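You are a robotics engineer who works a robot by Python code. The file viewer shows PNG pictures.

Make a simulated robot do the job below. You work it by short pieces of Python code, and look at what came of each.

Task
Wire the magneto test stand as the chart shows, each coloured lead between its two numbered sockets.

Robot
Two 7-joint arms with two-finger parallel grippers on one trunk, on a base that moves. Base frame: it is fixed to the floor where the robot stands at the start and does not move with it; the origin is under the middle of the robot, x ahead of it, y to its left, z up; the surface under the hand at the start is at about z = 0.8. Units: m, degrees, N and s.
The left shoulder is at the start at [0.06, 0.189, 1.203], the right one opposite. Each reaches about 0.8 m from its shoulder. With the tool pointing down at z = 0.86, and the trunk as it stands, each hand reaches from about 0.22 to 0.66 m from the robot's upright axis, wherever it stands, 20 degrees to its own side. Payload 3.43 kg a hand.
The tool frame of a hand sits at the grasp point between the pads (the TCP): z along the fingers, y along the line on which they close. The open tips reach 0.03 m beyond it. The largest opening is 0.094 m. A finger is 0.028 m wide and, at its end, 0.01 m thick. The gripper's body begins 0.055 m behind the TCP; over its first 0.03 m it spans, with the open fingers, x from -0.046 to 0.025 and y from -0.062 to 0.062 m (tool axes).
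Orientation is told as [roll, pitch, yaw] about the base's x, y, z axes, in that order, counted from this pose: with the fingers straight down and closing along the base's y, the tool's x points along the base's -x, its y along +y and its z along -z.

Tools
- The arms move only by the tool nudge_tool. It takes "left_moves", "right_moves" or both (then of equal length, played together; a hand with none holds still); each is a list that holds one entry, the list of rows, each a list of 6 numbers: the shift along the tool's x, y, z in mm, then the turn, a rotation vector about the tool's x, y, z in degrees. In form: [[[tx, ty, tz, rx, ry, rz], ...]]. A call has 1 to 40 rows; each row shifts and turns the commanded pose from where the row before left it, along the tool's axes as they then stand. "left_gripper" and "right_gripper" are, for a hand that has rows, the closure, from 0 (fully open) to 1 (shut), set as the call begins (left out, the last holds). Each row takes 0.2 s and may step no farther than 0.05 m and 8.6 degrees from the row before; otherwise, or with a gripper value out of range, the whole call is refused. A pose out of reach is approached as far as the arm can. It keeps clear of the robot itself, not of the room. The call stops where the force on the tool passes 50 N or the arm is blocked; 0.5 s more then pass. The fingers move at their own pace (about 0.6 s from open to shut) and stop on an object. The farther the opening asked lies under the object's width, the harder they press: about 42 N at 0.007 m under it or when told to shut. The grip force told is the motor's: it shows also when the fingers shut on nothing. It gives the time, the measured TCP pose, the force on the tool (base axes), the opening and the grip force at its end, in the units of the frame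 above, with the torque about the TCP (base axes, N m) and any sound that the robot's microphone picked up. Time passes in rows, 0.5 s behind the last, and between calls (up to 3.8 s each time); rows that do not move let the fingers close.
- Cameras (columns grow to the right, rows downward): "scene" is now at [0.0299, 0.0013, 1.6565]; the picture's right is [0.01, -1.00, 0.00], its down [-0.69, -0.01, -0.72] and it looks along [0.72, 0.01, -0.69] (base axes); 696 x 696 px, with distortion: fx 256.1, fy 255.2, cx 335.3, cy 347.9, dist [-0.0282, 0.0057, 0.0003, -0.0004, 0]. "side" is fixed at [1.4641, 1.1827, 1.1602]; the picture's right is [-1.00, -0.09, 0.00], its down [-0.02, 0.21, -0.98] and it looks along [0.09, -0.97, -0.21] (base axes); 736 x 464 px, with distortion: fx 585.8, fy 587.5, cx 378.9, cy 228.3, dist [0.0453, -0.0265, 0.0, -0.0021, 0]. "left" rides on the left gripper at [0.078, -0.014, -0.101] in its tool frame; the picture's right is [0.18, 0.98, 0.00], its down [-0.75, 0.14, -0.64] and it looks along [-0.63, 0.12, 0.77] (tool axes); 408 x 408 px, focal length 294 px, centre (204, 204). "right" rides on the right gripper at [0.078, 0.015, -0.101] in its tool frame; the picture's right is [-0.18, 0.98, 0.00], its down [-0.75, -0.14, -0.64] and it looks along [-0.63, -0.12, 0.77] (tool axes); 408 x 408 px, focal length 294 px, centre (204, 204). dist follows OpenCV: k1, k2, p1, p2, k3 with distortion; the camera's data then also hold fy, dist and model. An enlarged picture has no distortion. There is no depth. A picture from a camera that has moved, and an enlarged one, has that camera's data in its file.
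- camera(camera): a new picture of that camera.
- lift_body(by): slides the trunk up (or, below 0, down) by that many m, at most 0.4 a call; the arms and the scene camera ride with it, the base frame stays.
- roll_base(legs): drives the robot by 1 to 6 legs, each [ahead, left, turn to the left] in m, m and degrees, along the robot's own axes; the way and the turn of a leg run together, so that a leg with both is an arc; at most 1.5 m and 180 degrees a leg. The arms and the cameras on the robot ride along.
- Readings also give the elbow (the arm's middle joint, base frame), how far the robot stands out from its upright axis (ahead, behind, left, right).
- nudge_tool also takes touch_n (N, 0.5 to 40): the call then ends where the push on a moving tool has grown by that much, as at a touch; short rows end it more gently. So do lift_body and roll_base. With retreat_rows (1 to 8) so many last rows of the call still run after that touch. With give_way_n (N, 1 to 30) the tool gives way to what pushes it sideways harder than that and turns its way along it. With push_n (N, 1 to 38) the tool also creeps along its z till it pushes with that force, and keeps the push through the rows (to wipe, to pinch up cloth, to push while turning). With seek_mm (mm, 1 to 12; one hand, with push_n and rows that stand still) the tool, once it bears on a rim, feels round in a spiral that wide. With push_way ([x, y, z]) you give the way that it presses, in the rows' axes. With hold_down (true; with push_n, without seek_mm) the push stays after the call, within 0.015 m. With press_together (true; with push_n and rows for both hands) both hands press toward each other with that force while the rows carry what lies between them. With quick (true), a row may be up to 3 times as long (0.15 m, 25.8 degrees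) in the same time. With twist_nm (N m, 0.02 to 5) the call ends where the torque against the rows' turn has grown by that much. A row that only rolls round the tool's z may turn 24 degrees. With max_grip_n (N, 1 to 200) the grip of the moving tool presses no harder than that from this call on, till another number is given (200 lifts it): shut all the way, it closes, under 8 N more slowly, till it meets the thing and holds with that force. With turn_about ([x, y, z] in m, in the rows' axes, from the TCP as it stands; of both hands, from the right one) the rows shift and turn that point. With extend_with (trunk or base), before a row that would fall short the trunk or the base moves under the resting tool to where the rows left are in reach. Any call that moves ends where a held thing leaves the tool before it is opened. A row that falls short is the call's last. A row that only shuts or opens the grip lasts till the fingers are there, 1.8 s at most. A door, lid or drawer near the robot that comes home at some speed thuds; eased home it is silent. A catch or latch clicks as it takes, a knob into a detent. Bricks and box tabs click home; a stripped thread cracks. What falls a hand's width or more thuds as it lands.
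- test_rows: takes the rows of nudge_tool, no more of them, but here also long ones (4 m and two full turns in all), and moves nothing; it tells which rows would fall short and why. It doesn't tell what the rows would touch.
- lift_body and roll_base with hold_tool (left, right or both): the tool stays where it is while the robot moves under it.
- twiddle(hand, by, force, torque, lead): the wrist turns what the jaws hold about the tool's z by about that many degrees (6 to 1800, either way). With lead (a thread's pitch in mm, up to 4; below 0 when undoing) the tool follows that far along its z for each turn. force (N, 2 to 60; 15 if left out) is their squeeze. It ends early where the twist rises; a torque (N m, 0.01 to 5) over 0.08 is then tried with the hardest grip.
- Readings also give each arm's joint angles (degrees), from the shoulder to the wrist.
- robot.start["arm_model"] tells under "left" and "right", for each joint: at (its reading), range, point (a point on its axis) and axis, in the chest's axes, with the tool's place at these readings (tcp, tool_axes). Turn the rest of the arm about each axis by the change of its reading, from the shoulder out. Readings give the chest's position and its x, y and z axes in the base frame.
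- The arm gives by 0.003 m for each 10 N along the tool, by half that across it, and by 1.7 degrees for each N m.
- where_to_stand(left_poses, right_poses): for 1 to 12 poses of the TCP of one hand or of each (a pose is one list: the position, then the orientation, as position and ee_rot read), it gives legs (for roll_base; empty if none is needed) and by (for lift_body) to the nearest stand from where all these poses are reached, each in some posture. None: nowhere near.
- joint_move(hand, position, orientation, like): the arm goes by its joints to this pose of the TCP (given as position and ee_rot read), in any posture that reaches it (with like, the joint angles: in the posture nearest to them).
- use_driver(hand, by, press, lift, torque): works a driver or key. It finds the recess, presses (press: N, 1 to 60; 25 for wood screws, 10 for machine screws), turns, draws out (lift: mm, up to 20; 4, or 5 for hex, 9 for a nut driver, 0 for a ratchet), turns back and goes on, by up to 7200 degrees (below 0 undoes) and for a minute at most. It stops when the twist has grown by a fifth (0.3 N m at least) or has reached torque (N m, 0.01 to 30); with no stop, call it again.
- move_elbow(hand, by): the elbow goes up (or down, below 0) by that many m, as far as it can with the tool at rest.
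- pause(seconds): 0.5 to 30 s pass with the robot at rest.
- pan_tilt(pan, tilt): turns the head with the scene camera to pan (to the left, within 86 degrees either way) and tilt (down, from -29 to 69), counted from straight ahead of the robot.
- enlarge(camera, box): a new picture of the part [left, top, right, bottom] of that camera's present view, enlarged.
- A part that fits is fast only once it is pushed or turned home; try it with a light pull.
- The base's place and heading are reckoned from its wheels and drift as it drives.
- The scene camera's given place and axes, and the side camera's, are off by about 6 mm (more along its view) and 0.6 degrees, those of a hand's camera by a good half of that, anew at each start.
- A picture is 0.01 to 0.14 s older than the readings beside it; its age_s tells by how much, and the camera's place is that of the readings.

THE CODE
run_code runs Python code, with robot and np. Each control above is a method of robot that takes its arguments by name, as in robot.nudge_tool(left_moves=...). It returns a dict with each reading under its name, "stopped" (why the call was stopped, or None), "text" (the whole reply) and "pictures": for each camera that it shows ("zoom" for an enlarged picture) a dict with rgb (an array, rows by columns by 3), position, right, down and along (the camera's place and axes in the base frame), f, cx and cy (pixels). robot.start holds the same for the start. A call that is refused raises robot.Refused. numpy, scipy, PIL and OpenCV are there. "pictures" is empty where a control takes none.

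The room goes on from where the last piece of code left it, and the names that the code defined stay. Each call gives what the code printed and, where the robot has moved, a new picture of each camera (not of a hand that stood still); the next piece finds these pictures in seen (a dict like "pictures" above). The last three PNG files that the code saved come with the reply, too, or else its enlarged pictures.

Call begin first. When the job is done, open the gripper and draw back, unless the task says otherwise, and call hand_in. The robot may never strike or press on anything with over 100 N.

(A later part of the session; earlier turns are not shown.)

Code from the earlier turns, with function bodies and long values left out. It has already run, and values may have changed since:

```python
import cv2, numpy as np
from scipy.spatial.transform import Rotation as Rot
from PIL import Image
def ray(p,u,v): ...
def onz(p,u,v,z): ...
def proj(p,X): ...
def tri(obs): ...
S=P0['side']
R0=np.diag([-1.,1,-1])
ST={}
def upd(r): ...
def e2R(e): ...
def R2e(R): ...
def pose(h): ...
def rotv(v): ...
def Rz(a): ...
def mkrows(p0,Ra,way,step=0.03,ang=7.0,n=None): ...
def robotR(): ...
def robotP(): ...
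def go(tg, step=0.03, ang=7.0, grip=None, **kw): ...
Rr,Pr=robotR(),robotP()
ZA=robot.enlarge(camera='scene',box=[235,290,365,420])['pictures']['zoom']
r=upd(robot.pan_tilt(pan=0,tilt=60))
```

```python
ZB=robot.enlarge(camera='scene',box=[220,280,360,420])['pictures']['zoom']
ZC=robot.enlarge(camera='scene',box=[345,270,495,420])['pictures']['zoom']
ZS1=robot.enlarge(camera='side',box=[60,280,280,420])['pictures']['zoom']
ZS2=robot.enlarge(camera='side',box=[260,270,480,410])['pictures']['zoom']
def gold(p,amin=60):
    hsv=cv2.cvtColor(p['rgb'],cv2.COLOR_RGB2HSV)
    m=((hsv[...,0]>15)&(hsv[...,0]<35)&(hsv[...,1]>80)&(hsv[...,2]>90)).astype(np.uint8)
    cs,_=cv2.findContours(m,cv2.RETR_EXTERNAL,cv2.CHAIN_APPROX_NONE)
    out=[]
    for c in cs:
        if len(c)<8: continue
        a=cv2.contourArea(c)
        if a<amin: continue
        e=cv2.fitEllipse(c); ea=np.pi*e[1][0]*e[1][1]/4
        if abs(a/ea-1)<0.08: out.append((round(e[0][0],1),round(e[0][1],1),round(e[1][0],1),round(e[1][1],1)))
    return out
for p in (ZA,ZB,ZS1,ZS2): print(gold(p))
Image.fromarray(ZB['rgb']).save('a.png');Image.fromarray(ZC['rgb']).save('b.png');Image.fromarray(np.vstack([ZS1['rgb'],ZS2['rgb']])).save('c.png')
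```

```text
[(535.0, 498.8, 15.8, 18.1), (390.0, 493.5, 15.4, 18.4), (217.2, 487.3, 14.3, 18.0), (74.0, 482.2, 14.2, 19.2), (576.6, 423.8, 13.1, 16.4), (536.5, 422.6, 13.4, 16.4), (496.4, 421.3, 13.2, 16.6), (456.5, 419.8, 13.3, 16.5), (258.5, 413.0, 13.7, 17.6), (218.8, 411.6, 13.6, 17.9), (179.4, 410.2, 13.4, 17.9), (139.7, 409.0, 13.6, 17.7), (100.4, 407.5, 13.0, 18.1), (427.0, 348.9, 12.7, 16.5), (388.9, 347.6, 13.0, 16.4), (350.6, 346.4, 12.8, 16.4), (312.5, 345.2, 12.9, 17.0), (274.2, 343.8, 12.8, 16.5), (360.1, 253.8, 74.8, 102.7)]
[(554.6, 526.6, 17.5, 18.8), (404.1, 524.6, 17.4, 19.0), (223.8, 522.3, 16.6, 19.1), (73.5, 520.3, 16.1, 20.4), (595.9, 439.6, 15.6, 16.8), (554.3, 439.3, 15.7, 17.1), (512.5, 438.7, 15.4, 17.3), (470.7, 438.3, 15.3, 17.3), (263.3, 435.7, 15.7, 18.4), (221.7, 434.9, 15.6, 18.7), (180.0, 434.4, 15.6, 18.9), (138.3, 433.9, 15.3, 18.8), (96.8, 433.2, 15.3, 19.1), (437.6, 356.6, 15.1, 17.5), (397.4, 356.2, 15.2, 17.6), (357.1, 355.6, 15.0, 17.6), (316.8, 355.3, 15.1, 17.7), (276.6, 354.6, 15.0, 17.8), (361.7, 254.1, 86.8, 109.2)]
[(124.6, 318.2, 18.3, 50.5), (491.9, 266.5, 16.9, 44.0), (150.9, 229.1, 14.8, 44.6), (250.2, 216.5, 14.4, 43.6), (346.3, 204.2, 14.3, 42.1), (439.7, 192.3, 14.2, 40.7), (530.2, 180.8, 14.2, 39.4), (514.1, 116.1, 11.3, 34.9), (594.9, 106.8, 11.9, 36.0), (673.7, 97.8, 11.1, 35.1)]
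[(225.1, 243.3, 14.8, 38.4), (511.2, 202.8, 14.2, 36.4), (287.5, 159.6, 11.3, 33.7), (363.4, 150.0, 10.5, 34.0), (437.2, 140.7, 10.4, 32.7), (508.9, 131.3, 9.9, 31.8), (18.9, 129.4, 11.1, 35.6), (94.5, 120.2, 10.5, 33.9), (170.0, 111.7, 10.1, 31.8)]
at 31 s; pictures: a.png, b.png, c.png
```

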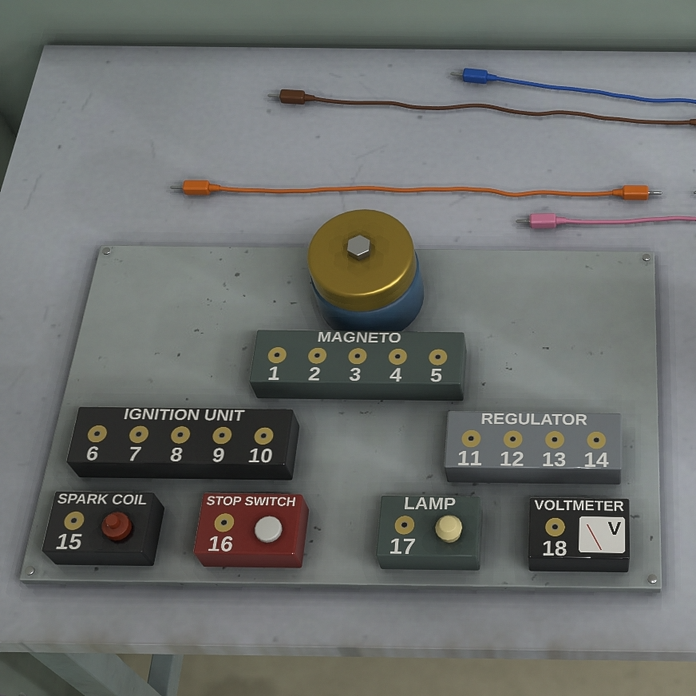

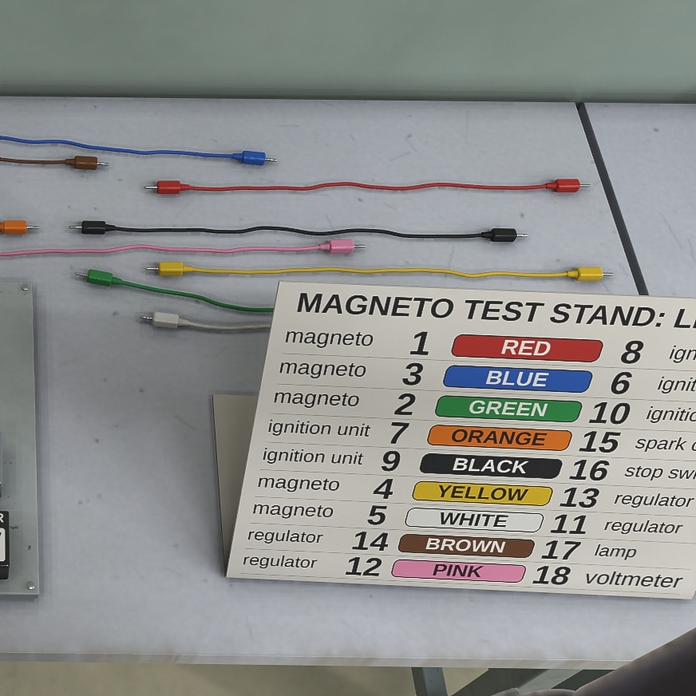

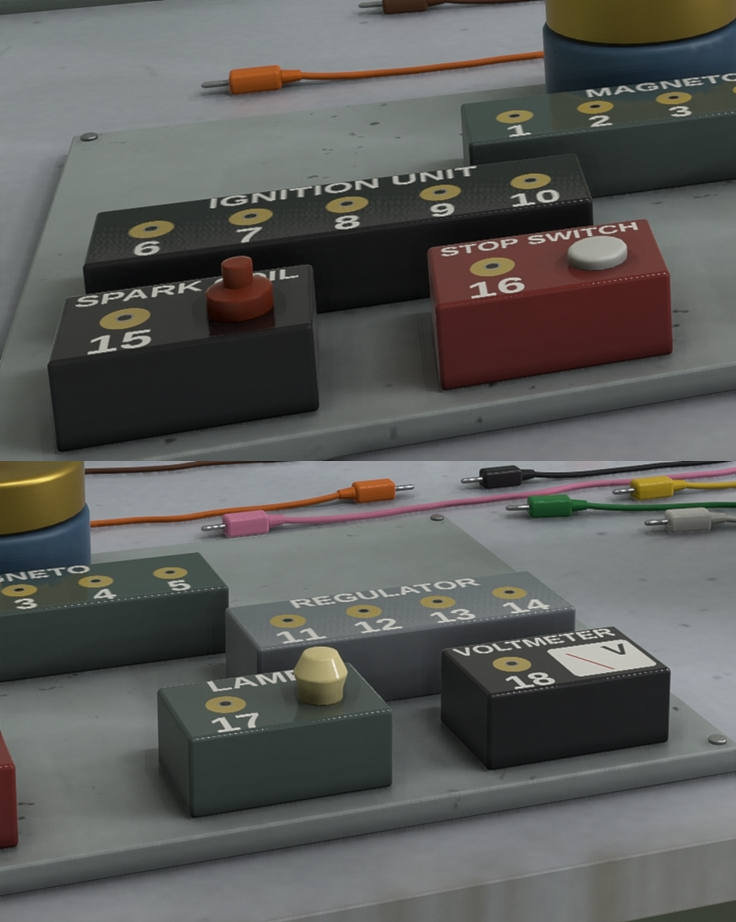

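```python
ids=[18,17,16,15,14,13,12,11,10,9,8,7,6,5,4,3,2,1]
oA=dict(zip(ids,[g[:2] for g in gold(ZA)[:18]])); oB=dict(zip(ids,[g[:2] for g in gold(ZB)[:18]]))
oS1=dict(zip([15,16,6,7,8,9,10,1,2,3],[g[:2] for g in gold(ZS1)])); oS2=dict(zip([17,18,11,12,13,14,3,4,5],[g[:2] for g in gold(ZS2)]))
X={}
for i in range(1,19):
    s=(ZS1,*oS1[i]) if i in oS1 else (ZS2,*oS2[i])
    X[i],e=tri([(ZB,*oB[i]),s]); print(i,X[i],e,tri([(ZB,*oB[i]),(ZA,*oA[i])])[0])
Y={i:onz(ZB,*oB[i],0.842) for i in X}
d=Y[6]-Y[14]; ang=np.degrees(np.arctan2(d[1],d[0]))-90; print(ang)
# table frame: x into table, y to left; origin socket 3 
TA=ang; TO=np.array([Y[3][0],Y[3][1],0])
def toT(p): return Rz(-TA)@(np.array(p)-TO)
def toB(p): return Rz(TA)@np.array(p,float)+TO
for i in Y: print(i,toT(Y[i]))
print('robot',toT(robotP()),ST['robot x, y, heading'][2]-TA)
for n,(p,u,v,zz) in dict(front=(ZB,348,648,.8),back=(ZB,348,48,.8),left=(ZB,45,45,.8),plate1=(ZB,98,247,.81),plate2=(ZB,661,590,.81),orL=(ZB,196,187,.807),orR=(ZB,636,192,.807),brL=(ZB,292,96,.807),brR=(ZC,86,162,.807),blL=(ZB,475,75,.807),blR=(ZC,253,158,.807),pkL=(ZB,543,220,.807),pkR=(ZC,342,246,.807),redL=(ZC,168,187,.807),redR=(ZC,568,185,.807),bkL=(ZC,93,227,.807),bkR=(ZC,504,235,.807),yL=(ZC,171,269,.807),yR=(ZC,590,273,.807),gL=(ZC,100,277,.807),wL=(ZC,166,320,.807),chartFL=(ZC,226,577,.8),chartBL=(ZC,213,394,.8),drum=(ZB,358,245,.895)).items(): print(n,toT(onz(p,u,v,zz)))
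print('chart top L',toT(tri([(ZC,278,281),(S,530,159)])[0]),tri([(ZC,278,281),(S,530,159)])[1])
print('drum',toT(tri([(ZB,358,245),(S,256,265)])[0]))
```

```text
1 [1.802  0.3116 0.819 ] [0.0092, 0.0092] [1.7814 0.3192 0.8407]
2 [1.7669 0.2967 0.8197] [0.0086, 0.0086] [1.7478 0.3048 0.8413]
3 [1.7321 0.2814 0.8203] [0.0079, 0.0079] [1.7149 0.2897 0.8409]
4 [1.6976 0.2664 0.8209] [0.0077, 0.0077] [1.6813 0.2755 0.8419]
5 [1.6627 0.2514 0.8215] [0.0069, 0.0069] [1.6484 0.2605 0.8415]
6 [1.9091 0.4482 0.8149] [0.0106, 0.0106] [1.8823 0.4521 0.8403]
7 [1.8737 0.4329 0.8158] [0.0098, 0.0098] [1.8491 0.4376 0.8404]
8 [1.8384 0.4175 0.8165] [0.0091, 0.0091] [1.8153 0.423  0.8413]
9 [1.8032 0.4021 0.8173] [0.0083, 0.0083] [1.7824 0.4081 0.8411]
10 [1.7679 0.3872 0.8182] [0.0076, 0.0076] [1.7486 0.3939 0.8423]
11 [1.5948 0.3125 0.822 ] [0.0047, 0.0047] [1.5837 0.321  0.8434]
12 [1.5604 0.2974 0.8226] [0.0042, 0.0042] [1.5509 0.3058 0.8425]
13 [1.526  0.2826 0.8232] [0.0038, 0.0038] [1.5176 0.2915 0.8434]
14 [1.4918 0.2678 0.8239] [0.0034, 0.0034] [1.4846 0.2767 0.8436]
15 [1.8774 0.525  0.8137] [0.0092, 0.0092] [1.8514 0.5276 0.8417]
16 [1.7545 0.4713 0.8165] [0.0064, 0.0064] [1.7359 0.4764 0.8426]
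17 [1.6087 0.4083 0.8201] [0.0036, 0.0036] [1.5978 0.4151 0.8432]
18 [1.4888 0.3568 0.8229] [0.0019, 0.0019] [1.4829 0.3641 0.8438]
-65.99818779201452
1 [0.     0.0726 0.842 ]
2 [-0.0002  0.0363  0.842 ]
3 [0.    0.    0.842]
4 [-0.0001 -0.0364  0.842 ]
5 [-0.     -0.0726  0.842 ]
6 [-0.0804  0.2188  0.842 ]
7 [-0.0806  0.1826  0.842 ]
8 [-0.0805  0.1462  0.842 ]
9 [-0.0805  0.1099  0.842 ]
10 [-0.0808  0.0736  0.842 ]
11 [-0.0807 -0.1068  0.842 ]
12 [-0.0806 -0.1431  0.842 ]
13 [-0.0806 -0.1794  0.842 ]
14 [-0.0804 -0.2155  0.842 ]
15 [-0.1612  0.222   0.842 ]
16 [-0.1612  0.0957  0.842 ]
17 [-0.1611 -0.0554  0.842 ]
18 [-0.1611 -0.1814  0.842 ]
robot [-0.5592 -0.2025  0.    ] 0.8981877920145251
front [-0.2539 -0.0115  0.8   ]
back [0.4069 0.0567 0.8   ]
left [0.4066 0.3884 0.8   ]
plate1 [0.1356 0.272  0.81  ]
plate2 [-0.2039 -0.2713  0.81  ]
orL [0.2118 0.1892 0.807 ]
orR [ 0.2118 -0.255   0.807 ]
brL [0.3322 0.1072 0.807 ]
brR [ 0.3028 -0.3355  0.807 ]
blL [ 0.364  -0.0847  0.807 ]
blR [ 0.3112 -0.524   0.807 ]
pkL [ 0.1761 -0.1622  0.807 ]
pkR [ 0.1909 -0.606   0.807 ]
redL [ 0.2685 -0.425   0.807 ]
redR [ 0.2776 -0.8694  0.807 ]
bkL [ 0.2124 -0.3394  0.807 ]
bkR [ 0.208  -0.7833  0.807 ]
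yL [ 0.1584 -0.4198  0.807 ]
yR [ 0.1595 -0.8636  0.807 ]
gL [ 0.1471 -0.3439  0.807 ]
wL [ 0.0944 -0.4097  0.807 ]
chartFL [-0.1802 -0.4454  0.8   ]
chartBL [ 0.0117 -0.4517  0.8   ]
drum [ 0.0841 -0.0003  0.895 ]
chart top L [-0.0243 -0.4485  1.0591] [0.0027, 0.0027]
drum [0.1031 0.0129 0.8722]
at 31 s; pictures: none, as the robot has not moved
```

```python
from scipy.optimize import least_squares
AM=robot.start['arm_model']
def fk(h,q,full=False):
    m=AM[h];R=np.eye(3);t=np.zeros(3);pts=[];axs=[]
    for i in range(7):
        a=np.array(m['axis'][i]);a=a/np.linalg.norm(a);p=np.array(m['point'][i])
        pts.append(R@p+t);axs.append(R@a)
        th=np.radians(q[i]-m['at'][i]);K=np.array([[0,-a[2],a[1]],[a[2],0,-a[0]],[-a[1],a[0],0]])
        Ri=np.eye(3)+np.sin(th)*K+(1-np.cos(th))*K@K
        t=R@(p-Ri@p)+t;R=R@Ri
    P=R@np.array(m['tcp'])+t;Rt=R@np.array(m['tool_axes']).T
    return (P,Rt,np.array(pts),np.array(axs)) if full else (P,Rt)
def chest(): return np.array(ST['chest position']),np.array(ST['chest axes']).T
c,C=chest()
for h in('left','right'):
    P,Rt=fk(h,ST[h+'_joint angles']);print(c+C@P,ST[h+'_position'],R2e(C@Rt),ST[h+'_ee_rot'])
def RT(R): return Rz(TA)@R      # table->base rotation
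def poseT(h):
    p,R=pose(h);return toT(p),Rz(-TA)@R
def goT(tg,**kw): return go({h:[(toB(p),RT(R)) for p,R in w] for h,w in tg.items()},**kw)
def Rtool(yaw,tilt):
    # yaw 0: camera on robot side. tilt>0: fingers lean toward the camera side (pick); tilt<0: away (insert)
    return Rz(yaw)@R0@rotv([0,tilt,0])
print(Rtool(0,-35)[:,2],Rtool(-90,55)[:,2])
r=goT({'left':[([-0.2,0.1,1.15],Rtool(0,0)),([-0.10,0.0,1.10],Rtool(-75,0))]})
print(r['text'])
```

```text
[1.8579 0.7101 1.2018] [1.859, 0.7094, 1.201] [ -0.0404  -0.4668 -15.1013] [0.0, -0.3, -15.1]
[0.9128 0.3221 1.1996] [0.9124, 0.3204, 1.1995] [   0.3007    0.1972 -114.8662] [0.2, 0.2, -114.8]
[ 0.5736  0.     -0.8192] [-0.      0.8192 -0.5736]
time_s: 35.4
left_position: [1.6727, 0.3789, 1.0989]
left_ee_rot: [-0.2, 0.4, -141.4]
left_ft_force: [0.6, 0.0, -0.2]
left_ft_torque: [0.0, 0.01, 0.0]
left_width: 0.094
left_gripper_force: 0.1
left_joint angles: [0.5, 43.3, 26.0, 88.3, -0.8, 22.6, -75.9]
left_elbow: [1.6116, 0.5003, 1.5421]
right_position: [0.9134, 0.3187, 1.1983]
right_ee_rot: [0.2, 0.3, -114.8]
right_ft_force: [-0.2, -0.7, 0.9]
right_ft_torque: [-0.01, 0.01, -0.02]
right_width: 0.0937
right_gripper_force: 0.1
right_joint angles: [67.6, 28.0, 16.0, 109.8, 0.3, 26.3, -18.1]
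right_elbow: [1.0118, 0.4302, 1.6362]
left joints allow a turn about the tool's z of: [90.0, -240.0]
trunk travel left (down, up): [-0.975, 0.015]
robot x, y, heading: [1.3023, 0.7187, -65.1]
stands out: [0.53, 0.257, 0.29, 0.575]
chest position: [1.301, 0.7181, 1.4018]
chest axes: [[0.4212, -0.907, -0.0014], [0.907, 0.4212, 0.0011], [-0.0004, -0.0017, 1.0]]
head pan, tilt: [-0.1, 60.0]
at 35 s; pictures: scene, left, side
```

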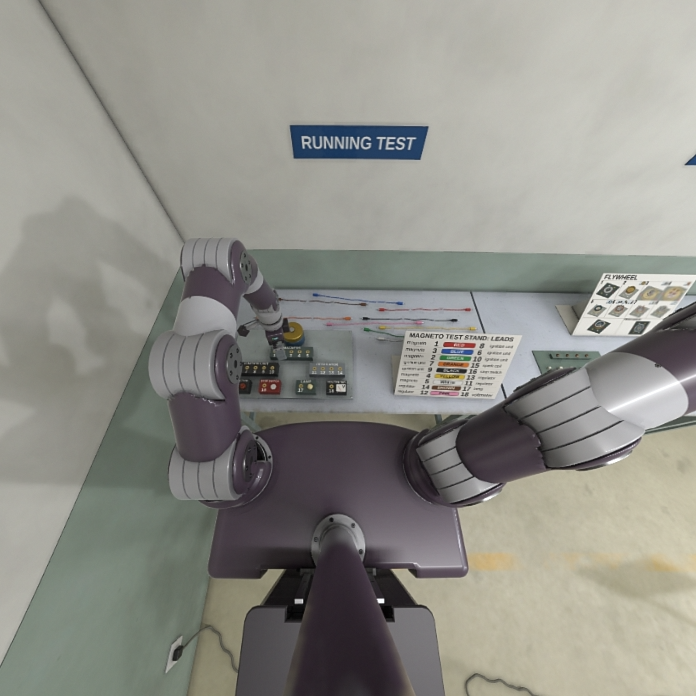

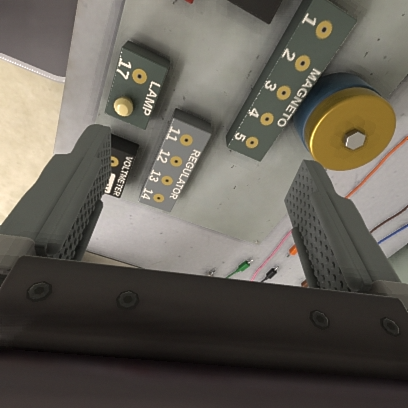

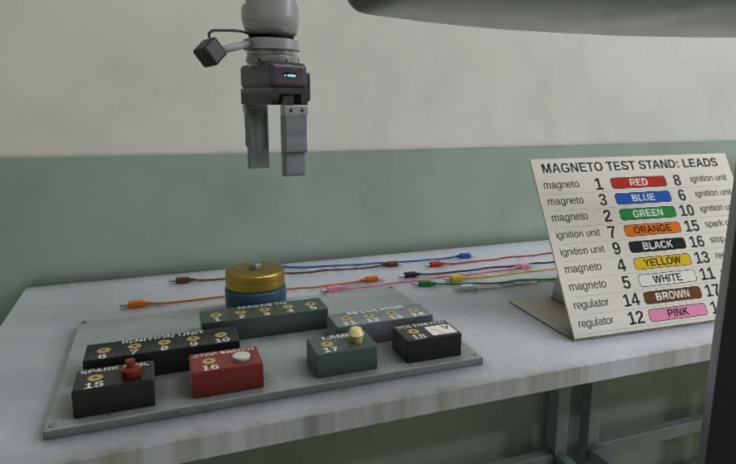

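```python
r=goT({'left':[([-0.10,0.0,1.10],Rtool(-99.5,0))]},grip={'left':0.85})
z=robot.enlarge(camera='side',box=[170,0,370,200])['pictures']['zoom']
p,R=pose('left')
im=z['rgb'].copy()
im=cv2.resize(im,None,fx=2,fy=2,interpolation=cv2.INTER_CUBIC)
for x in np.arange(-0.06,0.11,0.02):
    for zz in np.arange(-0.17,0.035,0.02):
        u=proj(z,p+R@[x,0,zz])*2; cv2.circle(im,(int(u[0]),int(u[1])),2,(255,0,0),-1)
u=proj(z,p)*2; cv2.circle(im,(int(u[0]),int(u[1])),4,(0,255,0),-1)
Image.fromarray(im).save('a.png');print(im.shape,r['left_width'],z['f'])
```

```text
(922, 1472, 3) 0.014 1361.9
at 37 s; pictures: scene, left, side, a.png
```

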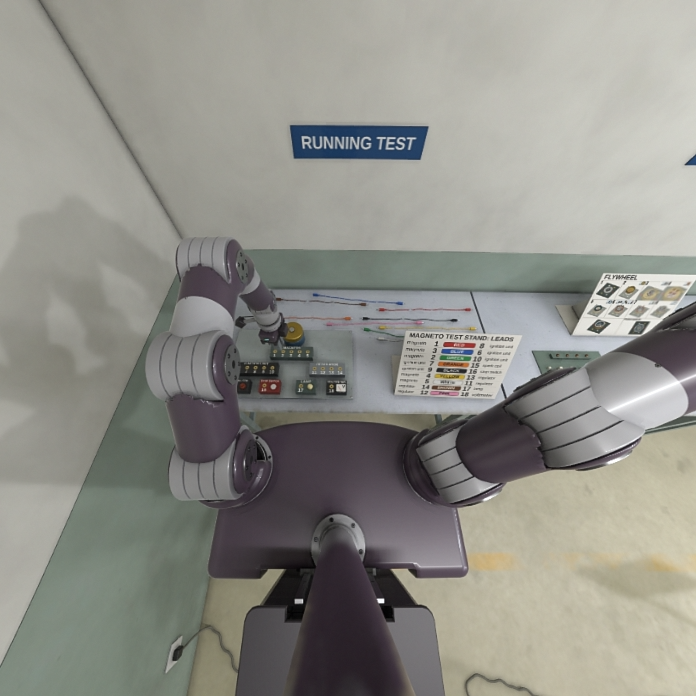

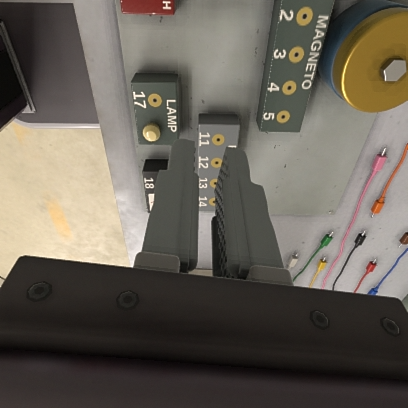

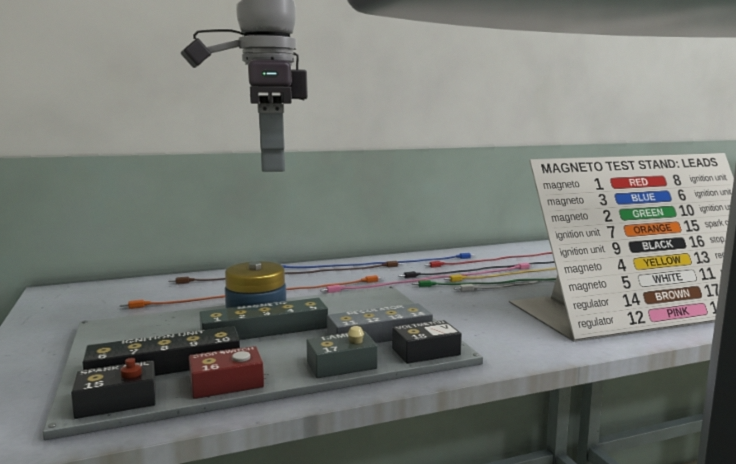

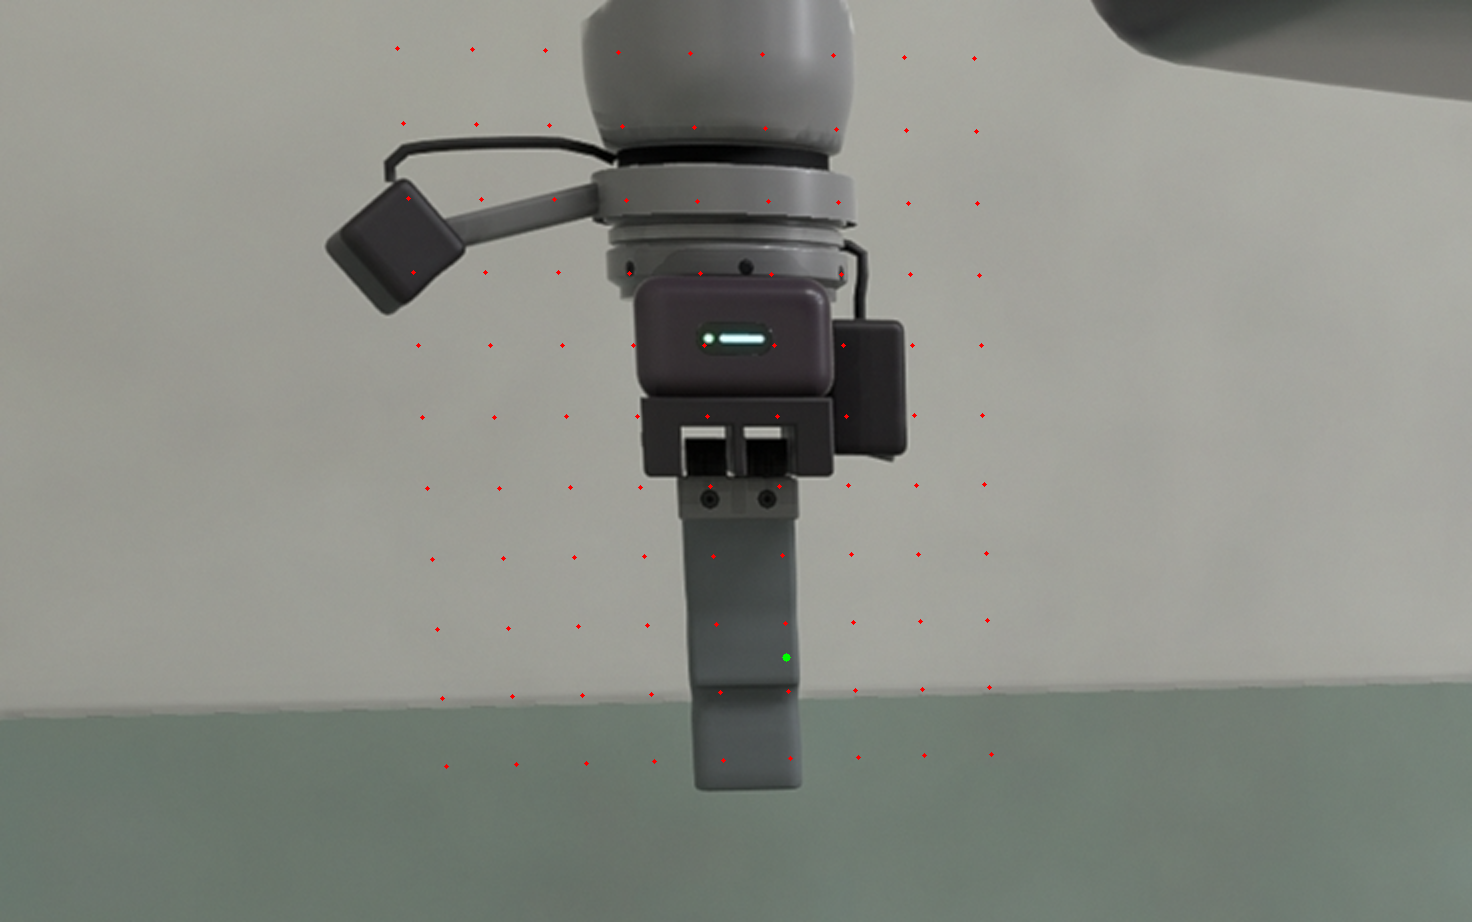

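```python
r=goT({'left':[([-0.10,0.05,1.20],Rtool(0,0))]},grip={'left':0.0})
r=upd(robot.lift_body(by=-0.13))
CAL={'left':[],'right':[]}
def snap(h):
    upd(robot.pause(seconds=0.5))
    p=robot.camera(camera=h)['pictures'][h]
    p['tcp']=pose(h);p['hand']=h
    return p
views=[([-0.10,0.10,1.00],0,0),([-0.12,0.12,0.97],0,-30),([-0.03,0.0,0.98],0,-30),([-0.10,-0.10,0.97],-25,-25),([-0.08,-0.05,1.0],-60,10),([-0.08,0.10,1.0],50,5),([-0.1,0.0,1.08],0,20),([-0.13,0.15,0.94],15,-30)]
for p,y,t in views:
    r=goT({'left':[(p,Rtool(y,t))]})
    CAL['left'].append(snap('left'));print(poseT('left')[0],ST['left_joint angles'])
def mosaic(ims,n=4):
    ims=list(ims)
    while len(ims)%n: ims.append(np.zeros_like(ims[0]))
    return np.vstack([np.hstack(ims[i:i+n]) for i in range(0,len(ims),n)])
Image.fromarray(mosaic([p['rgb'] for p in CAL['left']])).save('a.png')
```

```text
[-0.0994  0.0999  0.9979] [14.9, 40.9, 24.0, 88.0, 0.6, 26.9, -16.5]
[-0.1213  0.1212  0.9715] [24.7, 1.4, 96.2, 55.9, 94.8, 12.6, -117.3]
[-0.0299 -0.0024  0.9791] [0.8, 18.4, 76.3, 55.6, 112.8, 0.7, -114.0]
[-0.0998 -0.0977  0.969 ] [-9.3, 13.8, 75.4, 69.3, 109.0, 7.4, -124.3]
[-0.0788 -0.0493  1.0018] [-9.7, 49.1, 14.3, 86.2, -13.0, 37.1, -40.4]
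[-0.0799  0.0992  0.996 ] [15.4, 49.7, 15.6, 82.9, 4.9, 36.1, 29.5]
[-0.0957  0.0241  1.0617] [4.4, 47.5, 8.3, 85.3, 0.7, 55.4, 5.5]
[-0.1294  0.1485  0.9393] [25.6, 44.9, 33.8, 102.4, -11.8, -31.3, 0.1]
at 64 s; pictures: scene, right, left, side, a.png
```

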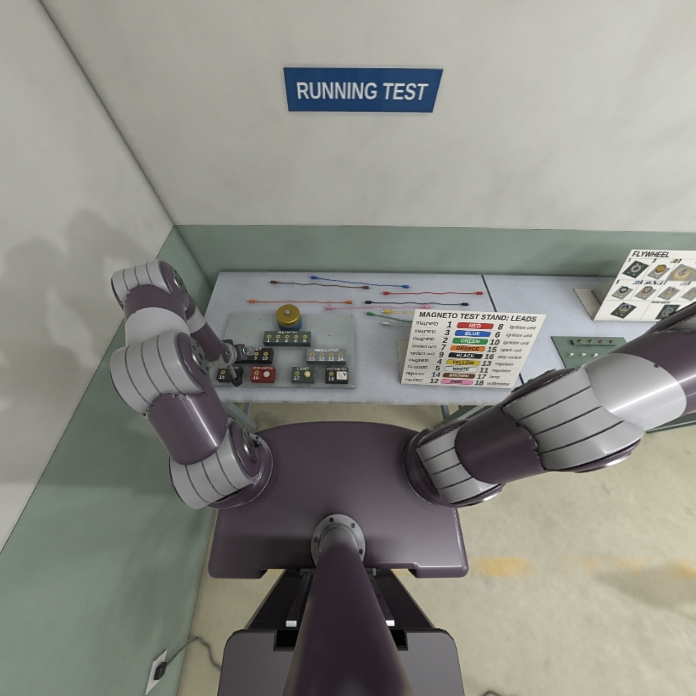

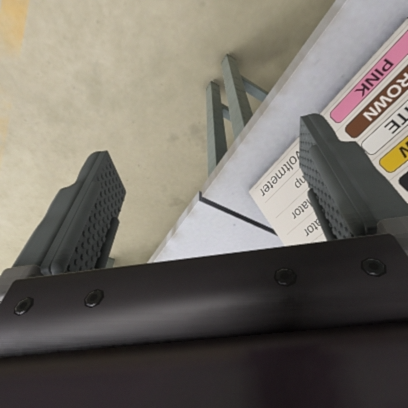

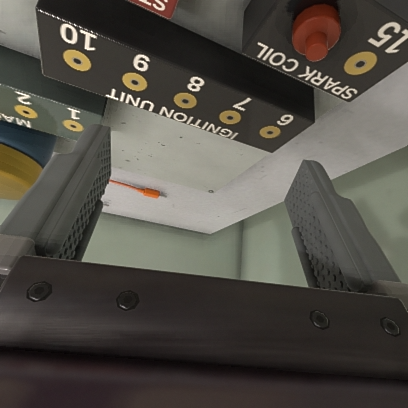

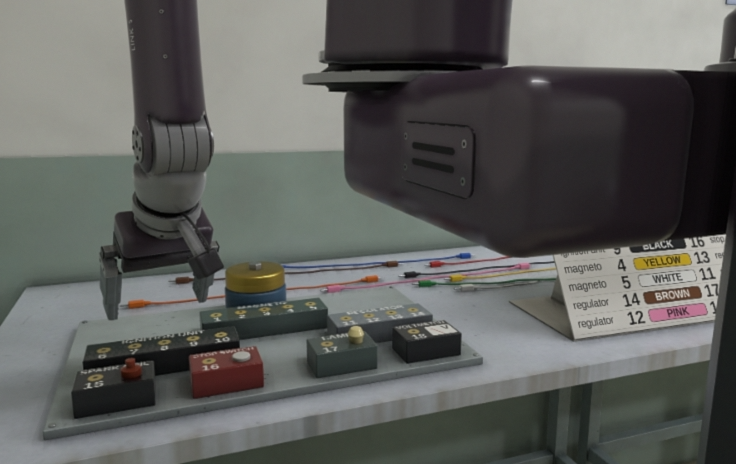

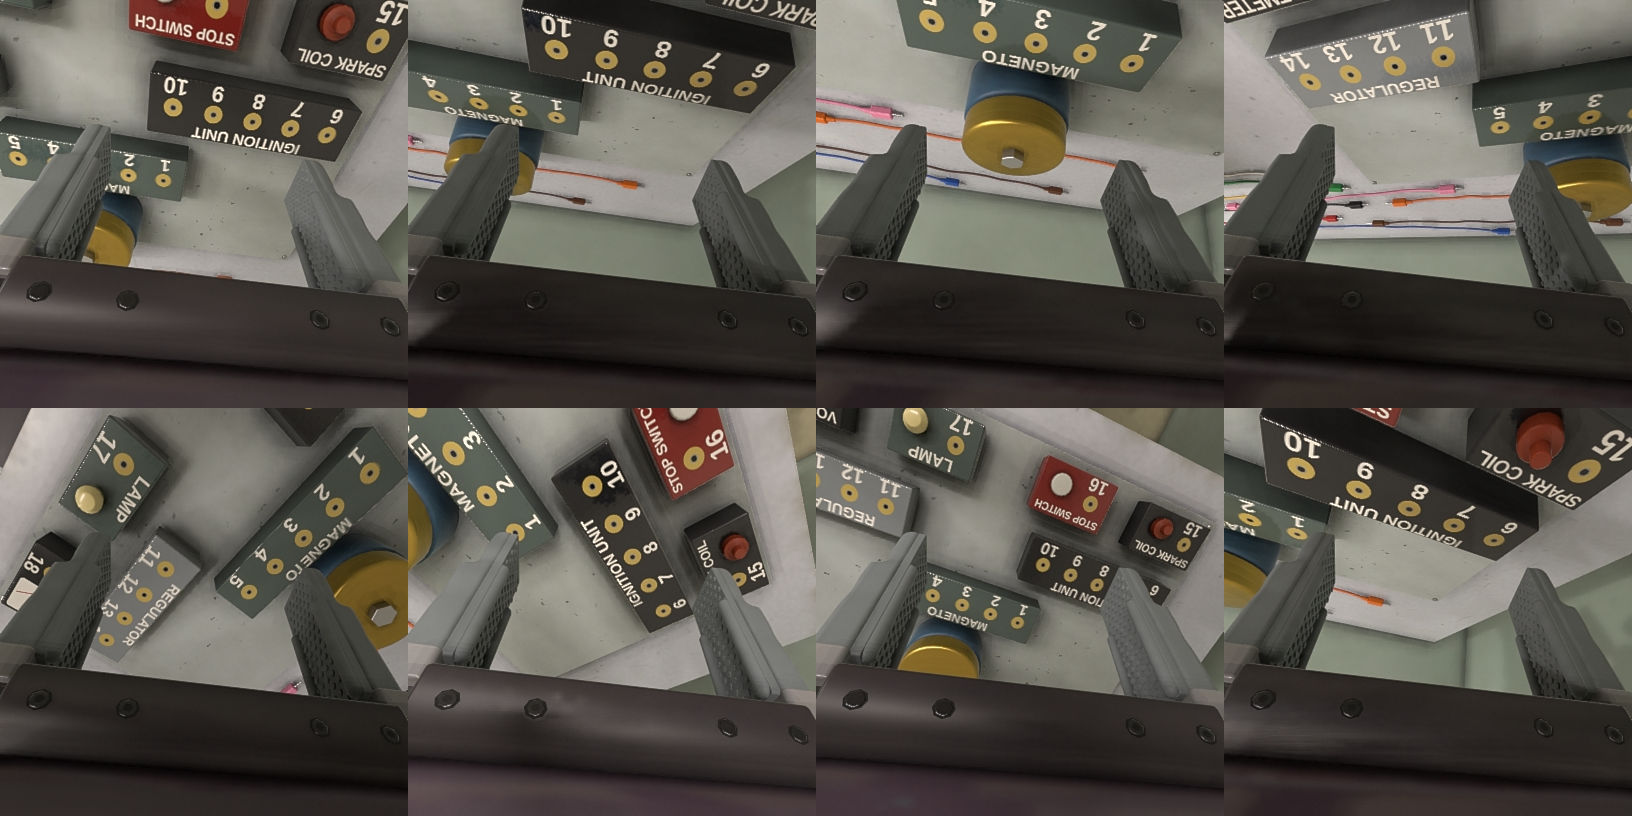

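```python
r=goT({'left':[([-0.15,0.18,1.10],Rtool(15,-15)),([-0.25,0.28,1.12],Rtool(30,0))]})
print(poseT('right')[0])
r=goT({'right':[([-0.32,-0.68,1.16],Rtool(-50,0)),([-0.18,-0.45,1.16],Rtool(0,-5)),([-0.12,-0.2,1.10],Rtool(0,0))]})
views=[([-0.10,-0.15,1.00],0,0),([-0.09,-0.15,0.96],0,-30),([-0.02,-0.02,0.97],20,-25),([-0.10,0.05,0.97],35,-25),([-0.08,-0.02,1.0],70,5),([-0.08,-0.12,1.0],-40,5),([-0.09,-0.08,1.06],20,10),([-0.16,-0.13,0.94],5,-30)]
for p,y,t in views:
    r=goT({'right':[(p,Rtool(y,t))]})
    CAL['right'].append(snap('right'));print(poseT('right')[0],ST['right_joint angles'])
r=goT({'right':[([-0.16,-0.2,1.08],Rtool(0,-10))]})
Image.fromarray(cv2.resize(mosaic([p['rgb'] for p in CAL['right']]),None,fx=0.6,fy=0.6)).save('a.png')
```

```text
[-0.3532 -0.7195  1.0697]
[-0.0992 -0.1515  0.9987] [-30.1, 48.7, 18.1, 78.7, -0.3, 34.4, 31.7]
[-0.0914 -0.1476  0.9624] [-37.5, 27.4, 69.4, 54.6, -77.4, 18.4, 110.9]
[-0.0194 -0.0192  0.9705] [-39.6, 69.3, 7.3, 60.6, -23.8, 20.6, 41.5]
[-0.0994  0.0488  0.9707] [-49.2, 65.9, 9.7, 65.1, -24.5, 16.2, 37.0]
[-0.0846 -0.0076  0.9939] [-42.2, 76.2, -3.4, 51.7, -1.3, 55.2, -20.6]
[-0.079  -0.1221  0.9979] [-29.7, 59.6, 6.3, 73.4, 7.3, 42.3, 64.9]
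[-0.085  -0.0964  1.0341] [-32.7, 61.0, 2.8, 67.0, 5.4, 55.5, 36.0]
[-0.1611 -0.1321  0.9405] [-45.9, 20.9, 80.4, 56.5, -92.9, 19.6, 130.8]
at 93 s; pictures: scene, right, left, side, a.png
```

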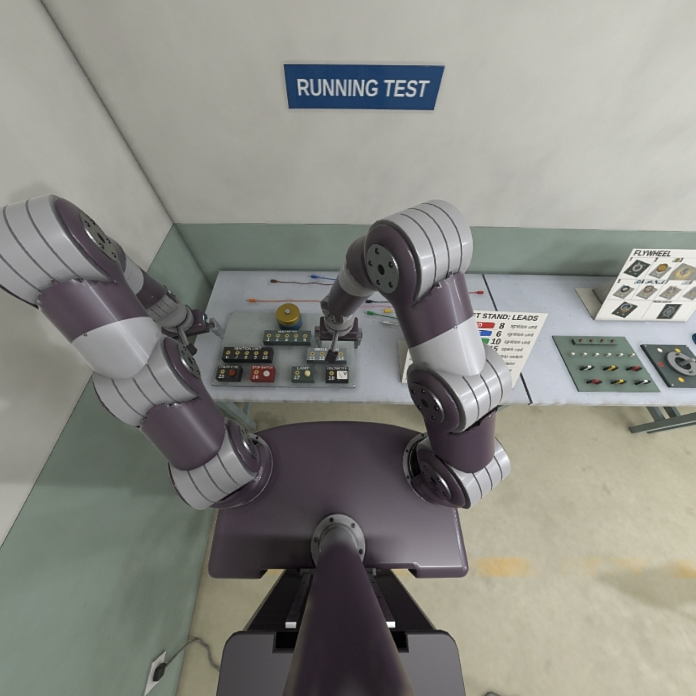

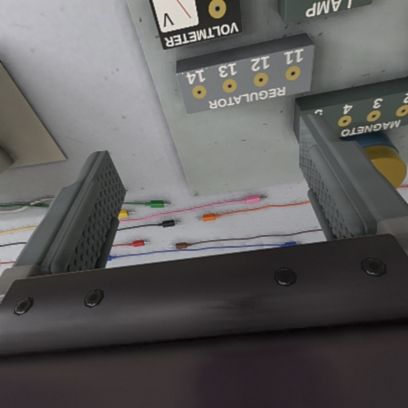

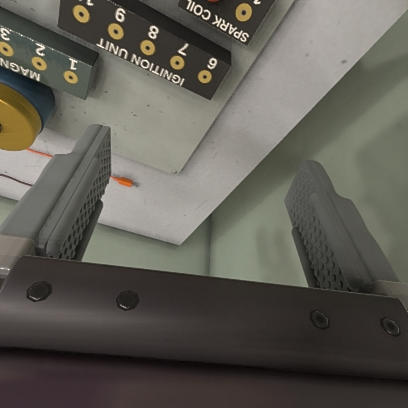

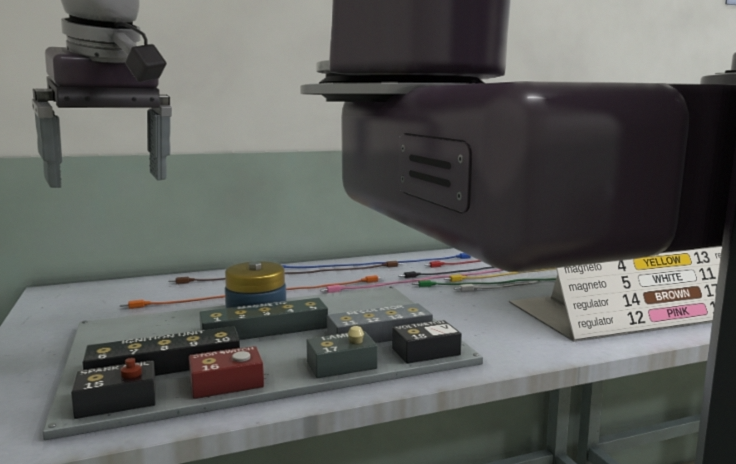

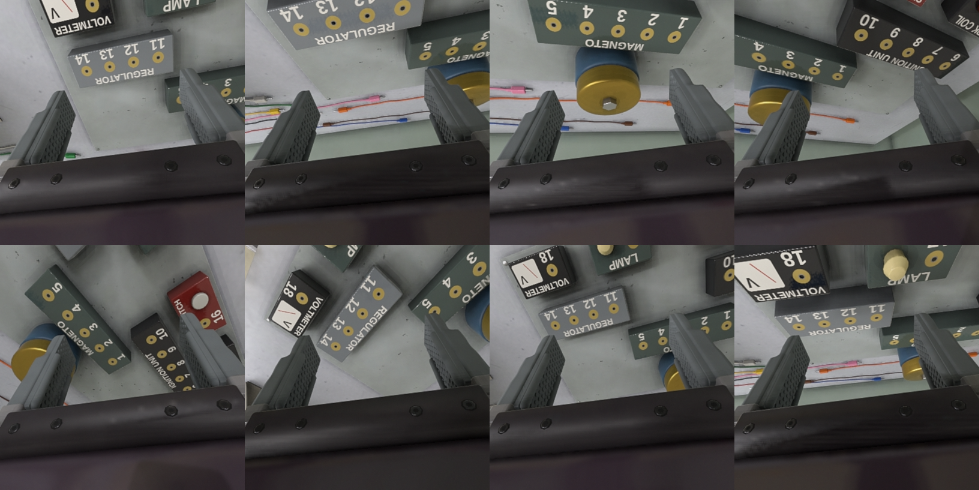

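```python
print(ST['chest position'],ST['trunk travel left (down, up)'])
def camR(p): return np.array([p['right'],p['down'],p['along']]).T
for h in CAL:
    for p in CAL[h][:3]:
        P,R=p['tcp'];print(h,R.T@(p['position']-P),Rot.from_matrix(R.T@camR(p)).as_rotvec(degrees=True))
def gold2(p,amin=40):
    rgb=p['rgb'];s=3 if rgb.shape[0]<420 and p['f']<400 else 1
    if s>1: rgb=cv2.resize(rgb,None,fx=s,fy=s,interpolation=cv2.INTER_CUBIC)
    hsv=cv2.cvtColor(cv2.GaussianBlur(rgb,(0,0),1.0),cv2.COLOR_RGB2HSV)
    m=((hsv[...,0]>15)&(hsv[...,0]<35)&(hsv[...,1]>85)&(hsv[...,2]>75)).astype(np.uint8)
    cs,_=cv2.findContours(m,cv2.RETR_EXTERNAL,cv2.CHAIN_APPROX_NONE)
    out=[]
    for c in cs:
        if len(c)<12: continue
        a=cv2.contourArea(c)
        if a<amin*s*s: continue
        if c.min()<=0 or c[...,0].max()>=m.shape[1]-1 or c[...,1].max()>=m.shape[0]-1: continue
        e=cv2.fitEllipse(c); ea=np.pi*e[1][0]*e[1][1]/4
        if abs(a/ea-1)<0.03: out.append(((e[0][0]+.5)/s,(e[0][1]+.5)/s,e[1][0]/s,e[1][1]/s))
    return out
obs=[]
for h in CAL:
    for k,p in enumerate(CAL[h]):
        for g in gold2(p):
            Xg=onz(p,g[0],g[1],0.845);dd={i:np.linalg.norm((Xg-Y[i])[:2]) for i in Y};i=min(dd,key=dd.get)
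            if dd[i]<0.016: obs.append((h,k,i,g[0],g[1]))
print(len(obs))
SY={1:.072,2:.036,3:0,4:-.036,5:-.072}
def corr(p,dx):
    q=dict(p);C_=camR(p);C2=C_@rotv(dx[3:6]);q['position']=np.array(p['position'])+C_@dx[:3]
    q['right'],q['down'],q['along']=C2.T;return q
YT={i:toT(Y[i]) for i in Y}
def res(x):
    dc={'left':x[:6],'right':x[6:12]};o=[]
    cams={(h,k):corr(p,dc[h]) for h in CAL for k,p in enumerate(CAL[h])}
    for h,k,i,u,v in obs:
        Xs=Rz(TA+x[15])@(np.array([YT[i][0]*x[16],YT[i][1]*x[17],0]))+TO+x[12:15]
        o+=list(proj(cams[h,k],Xs)-[u,v])
    return np.array(o)
x0=np.zeros(18);x0[14]=0.845;x0[16:]=1
sol=least_squares(res,x0,loss='soft_l1',x_scale=[.001]*3+[.3]*3+[.001]*3+[.3]*3+[.001]*3+[.3,.01,.01])
print(sol.x,np.sqrt(np.mean(sol.fun**2)))
rr=sol.fun.reshape(-1,2)
for h in CAL:
    for k in range(8):
        m=[j for j,o in enumerate(obs) if o[0]==h and o[1]==k];print(h,k,len(m),rr[m].mean(0),rr[m].std(0))
```

```text
[1.305, 0.7184, 1.2739] [-0.845, 0.145]
left [ 0.0774 -0.0156 -0.1011] [-33.214  -27.5808  75.9393]
left [ 0.0777 -0.0141 -0.1009] [-33.2079 -27.6501  75.9251]
left [ 0.0782 -0.0143 -0.1001] [-33.2037 -27.5327  75.8188]
right [ 0.0773  0.0153 -0.1007] [-29.0331 -34.9359  95.8847]
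right [ 0.0774  0.0148 -0.0991] [-29.0903 -34.8502  95.9877]
right [ 0.0776  0.0153 -0.0989] [-28.9953 -34.7382  96.0538]
124
[-0.0003 -0.0052 -0.0012 -0.3832 -0.0318 -0.0059 -0.0014  0.0011 -0.0011 -0.1325  0.0867  0.1686  0.0038 -0.0021  0.8457  0.0154  0.9904  0.9919] 0.6996697940185586
left 0 9 [ 1.2664 -0.7866] [0.2552 0.1256]
left 1 9 [-0.8861 -0.5636] [0.2546 0.2078]
left 2 5 [0.6336 1.3229] [0.1723 0.1124]
left 3 7 [-1.7372 -0.1281] [0.2018 0.2004]
left 4 10 [0.0512 0.6004] [0.2215 0.2206]
left 5 8 [ 0.5309 -0.0217] [0.1035 0.0926]
left 6 12 [-0.261   0.2487] [0.1804 0.1245]
left 7 8 [ 0.1521 -0.1338] [0.0901 0.1937]
right 0 5 [ 0.2266 -1.1508] [0.1552 0.2139]
right 1 6 [ 0.0724 -0.5416] [0.2463 0.2545]
right 2 5 [-0.7041  0.0193] [0.1234 0.1636]
right 3 9 [-0.3597  0.7015] [0.2292 0.215 ]
right 4 9 [-0.0379  0.5455] [0.1158 0.0701]
right 5 7 [ 1.4875 -0.4726] [0.5178 0.1124]
right 6 8 [-0.0048 -0.0841] [0.2442 0.0999]
right 7 7 [-0.2777  0.1632] [0.771  0.3447]
at 93 s; pictures: none, as the robot has not moved
```

```python
NOM={}
for h in CAL:
    ts=[p['tcp'][1].T@(p['position']-p['tcp'][0]) for p in CAL[h]]
    Rs=Rot.from_matrix([p['tcp'][1].T@camR(p) for p in CAL[h]]).mean().as_matrix()
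    NOM[h]=(np.mean(ts,0),Rs);print(h,np.mean(ts,0),np.std(ts,0))
def fromtcp(p):
    q=dict(p);P,R=p['tcp'];t,Rs=NOM[p['hand']];q['position']=P+R@t;q['right'],q['down'],q['along']=(R@Rs).T;return q
def blend(p,w):
    q=fromtcp(p);q['position']=w*q['position']+(1-w)*np.array(p['position'])
    Rm=Rot.from_matrix([camR(q),camR(p)]).mean(weights=[w+1e-9,1-w+1e-9]).as_matrix();q['right'],q['down'],q['along']=Rm.T;return q
SK={**{i:[0,.072-.036*(i-1)] for i in range(1,6)},**{i:[-.08,.217-.036*(i-6)] for i in range(6,11)},**{i:[-.08,-.106-.036*(i-11)] for i in range(11,15)},15:[-.16,.220],16:[-.16,.095],17:[-.16,-.055],18:[-.16,-.180]}
print({i:np.round((YT[i][:2]*[0.9904,0.9919]-SK[i])*1000,1) for i in SK})
for w in (0,0.5,1):
    B={(h,k):blend(p,w) for h in CAL for k,p in enumerate(CAL[h])}
    def res(x):
        dc={'left':x[:6],'right':x[6:12]};o=[]
        cams={hk:corr(p,dc[hk[0]]) for hk,p in B.items()}
        for h,k,i,u,v in obs:
            Xs=Rz(TA+x[15])@(np.array([SK[i][0],SK[i][1],0]))+TO+x[12:15]
            o+=list(proj(cams[h,k],Xs)-[u,v])
        return np.array(o)
    s=least_squares(res,x0[:16],loss='soft_l1',x_scale=[.001]*3+[.3]*3+[.001]*3+[.3]*3+[.001]*3+[.3])
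    print(w,s.x,np.sqrt(np.mean(s.fun**2)))
    if w==0: s0=s
    if w==1: s1=s
```

```text
left [ 0.0776 -0.0146 -0.1007] [0.0006 0.0008 0.0005]
right [ 0.0781  0.0149 -0.0999] [0.0006 0.0007 0.0012]
{1: array([0. , 0.1]), 2: array([-0.2,  0. ]), 3: array([0., 0.]), 4: array([-0.1, -0.1]), 5: array([-0.,  0.]), 6: array([0.4, 0. ]), 7: array([0.2, 0.1]), 8: array([0.2, 0. ]), 9: array([ 0.3, -0. ]), 10: array([ 0., -0.]), 11: array([0.1, 0.1]), 12: array([0.2, 0. ]), 13: array([0.1, 0. ]), 14: array([0.4, 0.2]), 15: array([0.4, 0.2]), 16: array([ 0.4, -0.1]), 17: array([0.5, 0. ]), 18: array([0.5, 0.1])}
0 [-0.0001 -0.0054 -0.0013 -0.436  -0.0414 -0.0465 -0.0014  0.001  -0.0013 -0.1729  0.0816  0.1698  0.0039 -0.0022  0.8456  0.0295] 0.7065098151567584
0.5 [-0.0005 -0.0044 -0.0009 -0.2082 -0.1752  0.111  -0.001   0.0011 -0.0014 -0.1207 -0.2014  0.284   0.0031 -0.0026  0.8455 -0.1884] 0.5237553481688407
1 [-0.0007 -0.0032 -0.0008  0.0187 -0.3151  0.2405 -0.0004  0.0015 -0.0016 -0.015  -0.5028  0.3775  0.0024 -0.003   0.8457 -0.3847] 0.5323107670287733
at 93 s; pictures: none, as the robot has not moved
```

```python
w=0.65
B={(h,k):blend(p,w) for h in CAL for k,p in enumerate(CAL[h])}
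s=least_squares(res,x0[:16],loss='soft_l1',x_scale=[.001]*3+[.3]*3+[.001]*3+[.3]*3+[.001]*3+[.3]);print(s.x,np.sqrt(np.mean(s.fun**2)))
DC={'left':s.x[:6],'right':s.x[6:12]}
MOUNT={h:(NOM[h][0]+NOM[h][1]@DC[h][:3],NOM[h][1]@rotv(DC[h][3:])) for h in DC}
TO=TO+np.array([s.x[12],s.x[13],0]);TA=TA+s.x[15];ZS=s.x[14];ZT=0.800
def sock(i): return np.array([SK[i][0],SK[i][1],ZS])
def toolcam(p,h):
    # picture with calibrated pose in the tool frame
    q=dict(p);t,R=MOUNT[h];q['position']=t;q['right'],q['down'],q['along']=R.T;return q
def calpic(p,h):
    # calibrated picture in the table frame
    p=dict(p);p['hand']=h;p['tcp']=pose(h)
    q=corr(blend(p,0.65),DC[h]);C_=Rz(-TA)@camR(q);q['position']=toT(q['position']);q['right'],q['down'],q['along']=C_.T
    t,R=MOUNT[h];Rt=C_@R.T;q['tool']=(q['position']-Rt@t,Rt);return q
sc=seen['scene']
for uv in [(219,310),(195,480),(186,690)]: print('wall foot',toT(onz(sc,*uv,0)))
for uv in [(243,425),(255,450),(432,432),(440,432)]: print('leg',toT(onz(sc,*uv,0)))
def ik(h,P,R,q0,it=60,phi=None):
    lo,hi=np.array(AM[h]['range']).T;lo=lo+3;hi=hi-3;q=np.clip(np.array(q0,float),lo,hi)
    for _ in range(it):
        p,Rq,pts,ax=fk(h,q,True)
        e=np.r_[P-p,0.2*Rot.from_matrix(R@Rq.T).as_rotvec()]
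        if np.linalg.norm(e)<3e-4: break
        J=np.vstack([np.cross(ax,p-pts).T,0.2*ax.T]);free=np.ones(7,bool)
        for _2 in range(3):
            Jf=J*free;dq=Jf.T@np.linalg.solve(Jf@Jf.T+1e-4*np.eye(6),e)
            dq=np.degrees(dq);dq*=min(1,20/np.abs(dq).max());bad=((q<=lo)&(dq<0))|((q>=hi)&(dq>0))
            if not bad.any():break
            free&=~bad
        q=np.clip(q+dq,lo,hi)
    return q,np.linalg.norm(e)
rng=np.random.default_rng(0)
def iks(h,pT,RTt,base,cz,n=12):
    # base=(x,y,yaw) in table frame
    Rb=Rz(base[2]);P=Rb.T@(np.array(pT)-[base[0],base[1],cz]);R=Rb.T@RTt;out=[]
    for k in range(n):
        q0=[rng.uniform(-40,40),rng.uniform(20,80),rng.uniform(0,50),rng.uniform(30,100),rng.uniform(-150,150),rng.uniform(-100,40),rng.uniform(-150,150)]
        q,e=ik(h,P,R,q0)
        if e<1e-3 and not any(np.abs(q[4:]-o[4:]).max()<50 for o in out): out.append(q)
    return [np.round(o) for o in out]
def pickpose(xy,pin,t=60,z0=None,s=0.0):
    # pin: heading of the pin in table frame; xy: body centre; returns TCP pose
    z0=ZT if z0 is None else z0
    R=Rtool(pin-180,t);a=np.array([np.cos(np.radians(pin)),np.sin(np.radians(pin)),0])
    c=np.array([xy[0],xy[1],z0+0.0015])+a*(-0.003+s)
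    return c-R@[-0.014,0,0.03],R
for base,cz in [((-0.38,-0.3,0),1.17),((-0.45,-0.3,0),1.15)]:
  for xy,pin in [((0.18,-0.16),90),((0.12,-0.3),90),((0.18,-0.2),60),((0.1,-0.3),45)]:
    print(base,xy,pin,iks('left',*pickpose(xy,pin),base,cz))
```

```text
[-0.0006 -0.004  -0.0009 -0.1381 -0.2135  0.1499 -0.0009  0.0012 -0.0014 -0.0911 -0.2877  0.3127  0.0029 -0.0027  0.8456 -0.2468] 0.50284516616807
wall foot [0.78   0.8005 0.    ]
wall foot [-0.5009  0.6332  0.    ]
wall foot [-1.3322  0.4381  0.    ]
leg [-0.1692  0.4074  0.    ]
leg [-0.3222  0.3019  0.    ]
leg [-0.1914 -0.8274  0.    ]
leg [-0.1908 -0.8798  0.    ]
(-0.38, -0.3, 0) (0.18, -0.16) 90 []
(-0.38, -0.3, 0) (0.12, -0.3) 90 []
(-0.38, -0.3, 0) (0.18, -0.2) 60 [array([-33.,  85.,   6.,  60., 108., -66., 147.])]
(-0.38, -0.3, 0) (0.1, -0.3) 45 [array([-50.,  64.,  44.,  46., 108., -65., 151.])]
(-0.45, -0.3, 0) (0.18, -0.16) 90 []
(-0.45, -0.3, 0) (0.12, -0.3) 90 []
(-0.45, -0.3, 0) (0.18, -0.2) 60 [array([-29.,  96.,  18.,   6., 116., -75., 116.])]
(-0.45, -0.3, 0) (0.1, -0.3) 45 [array([-43.,  68.,  45.,  26., 109., -67., 135.])]
at 93 s; pictures: none, as the robot has not moved
```

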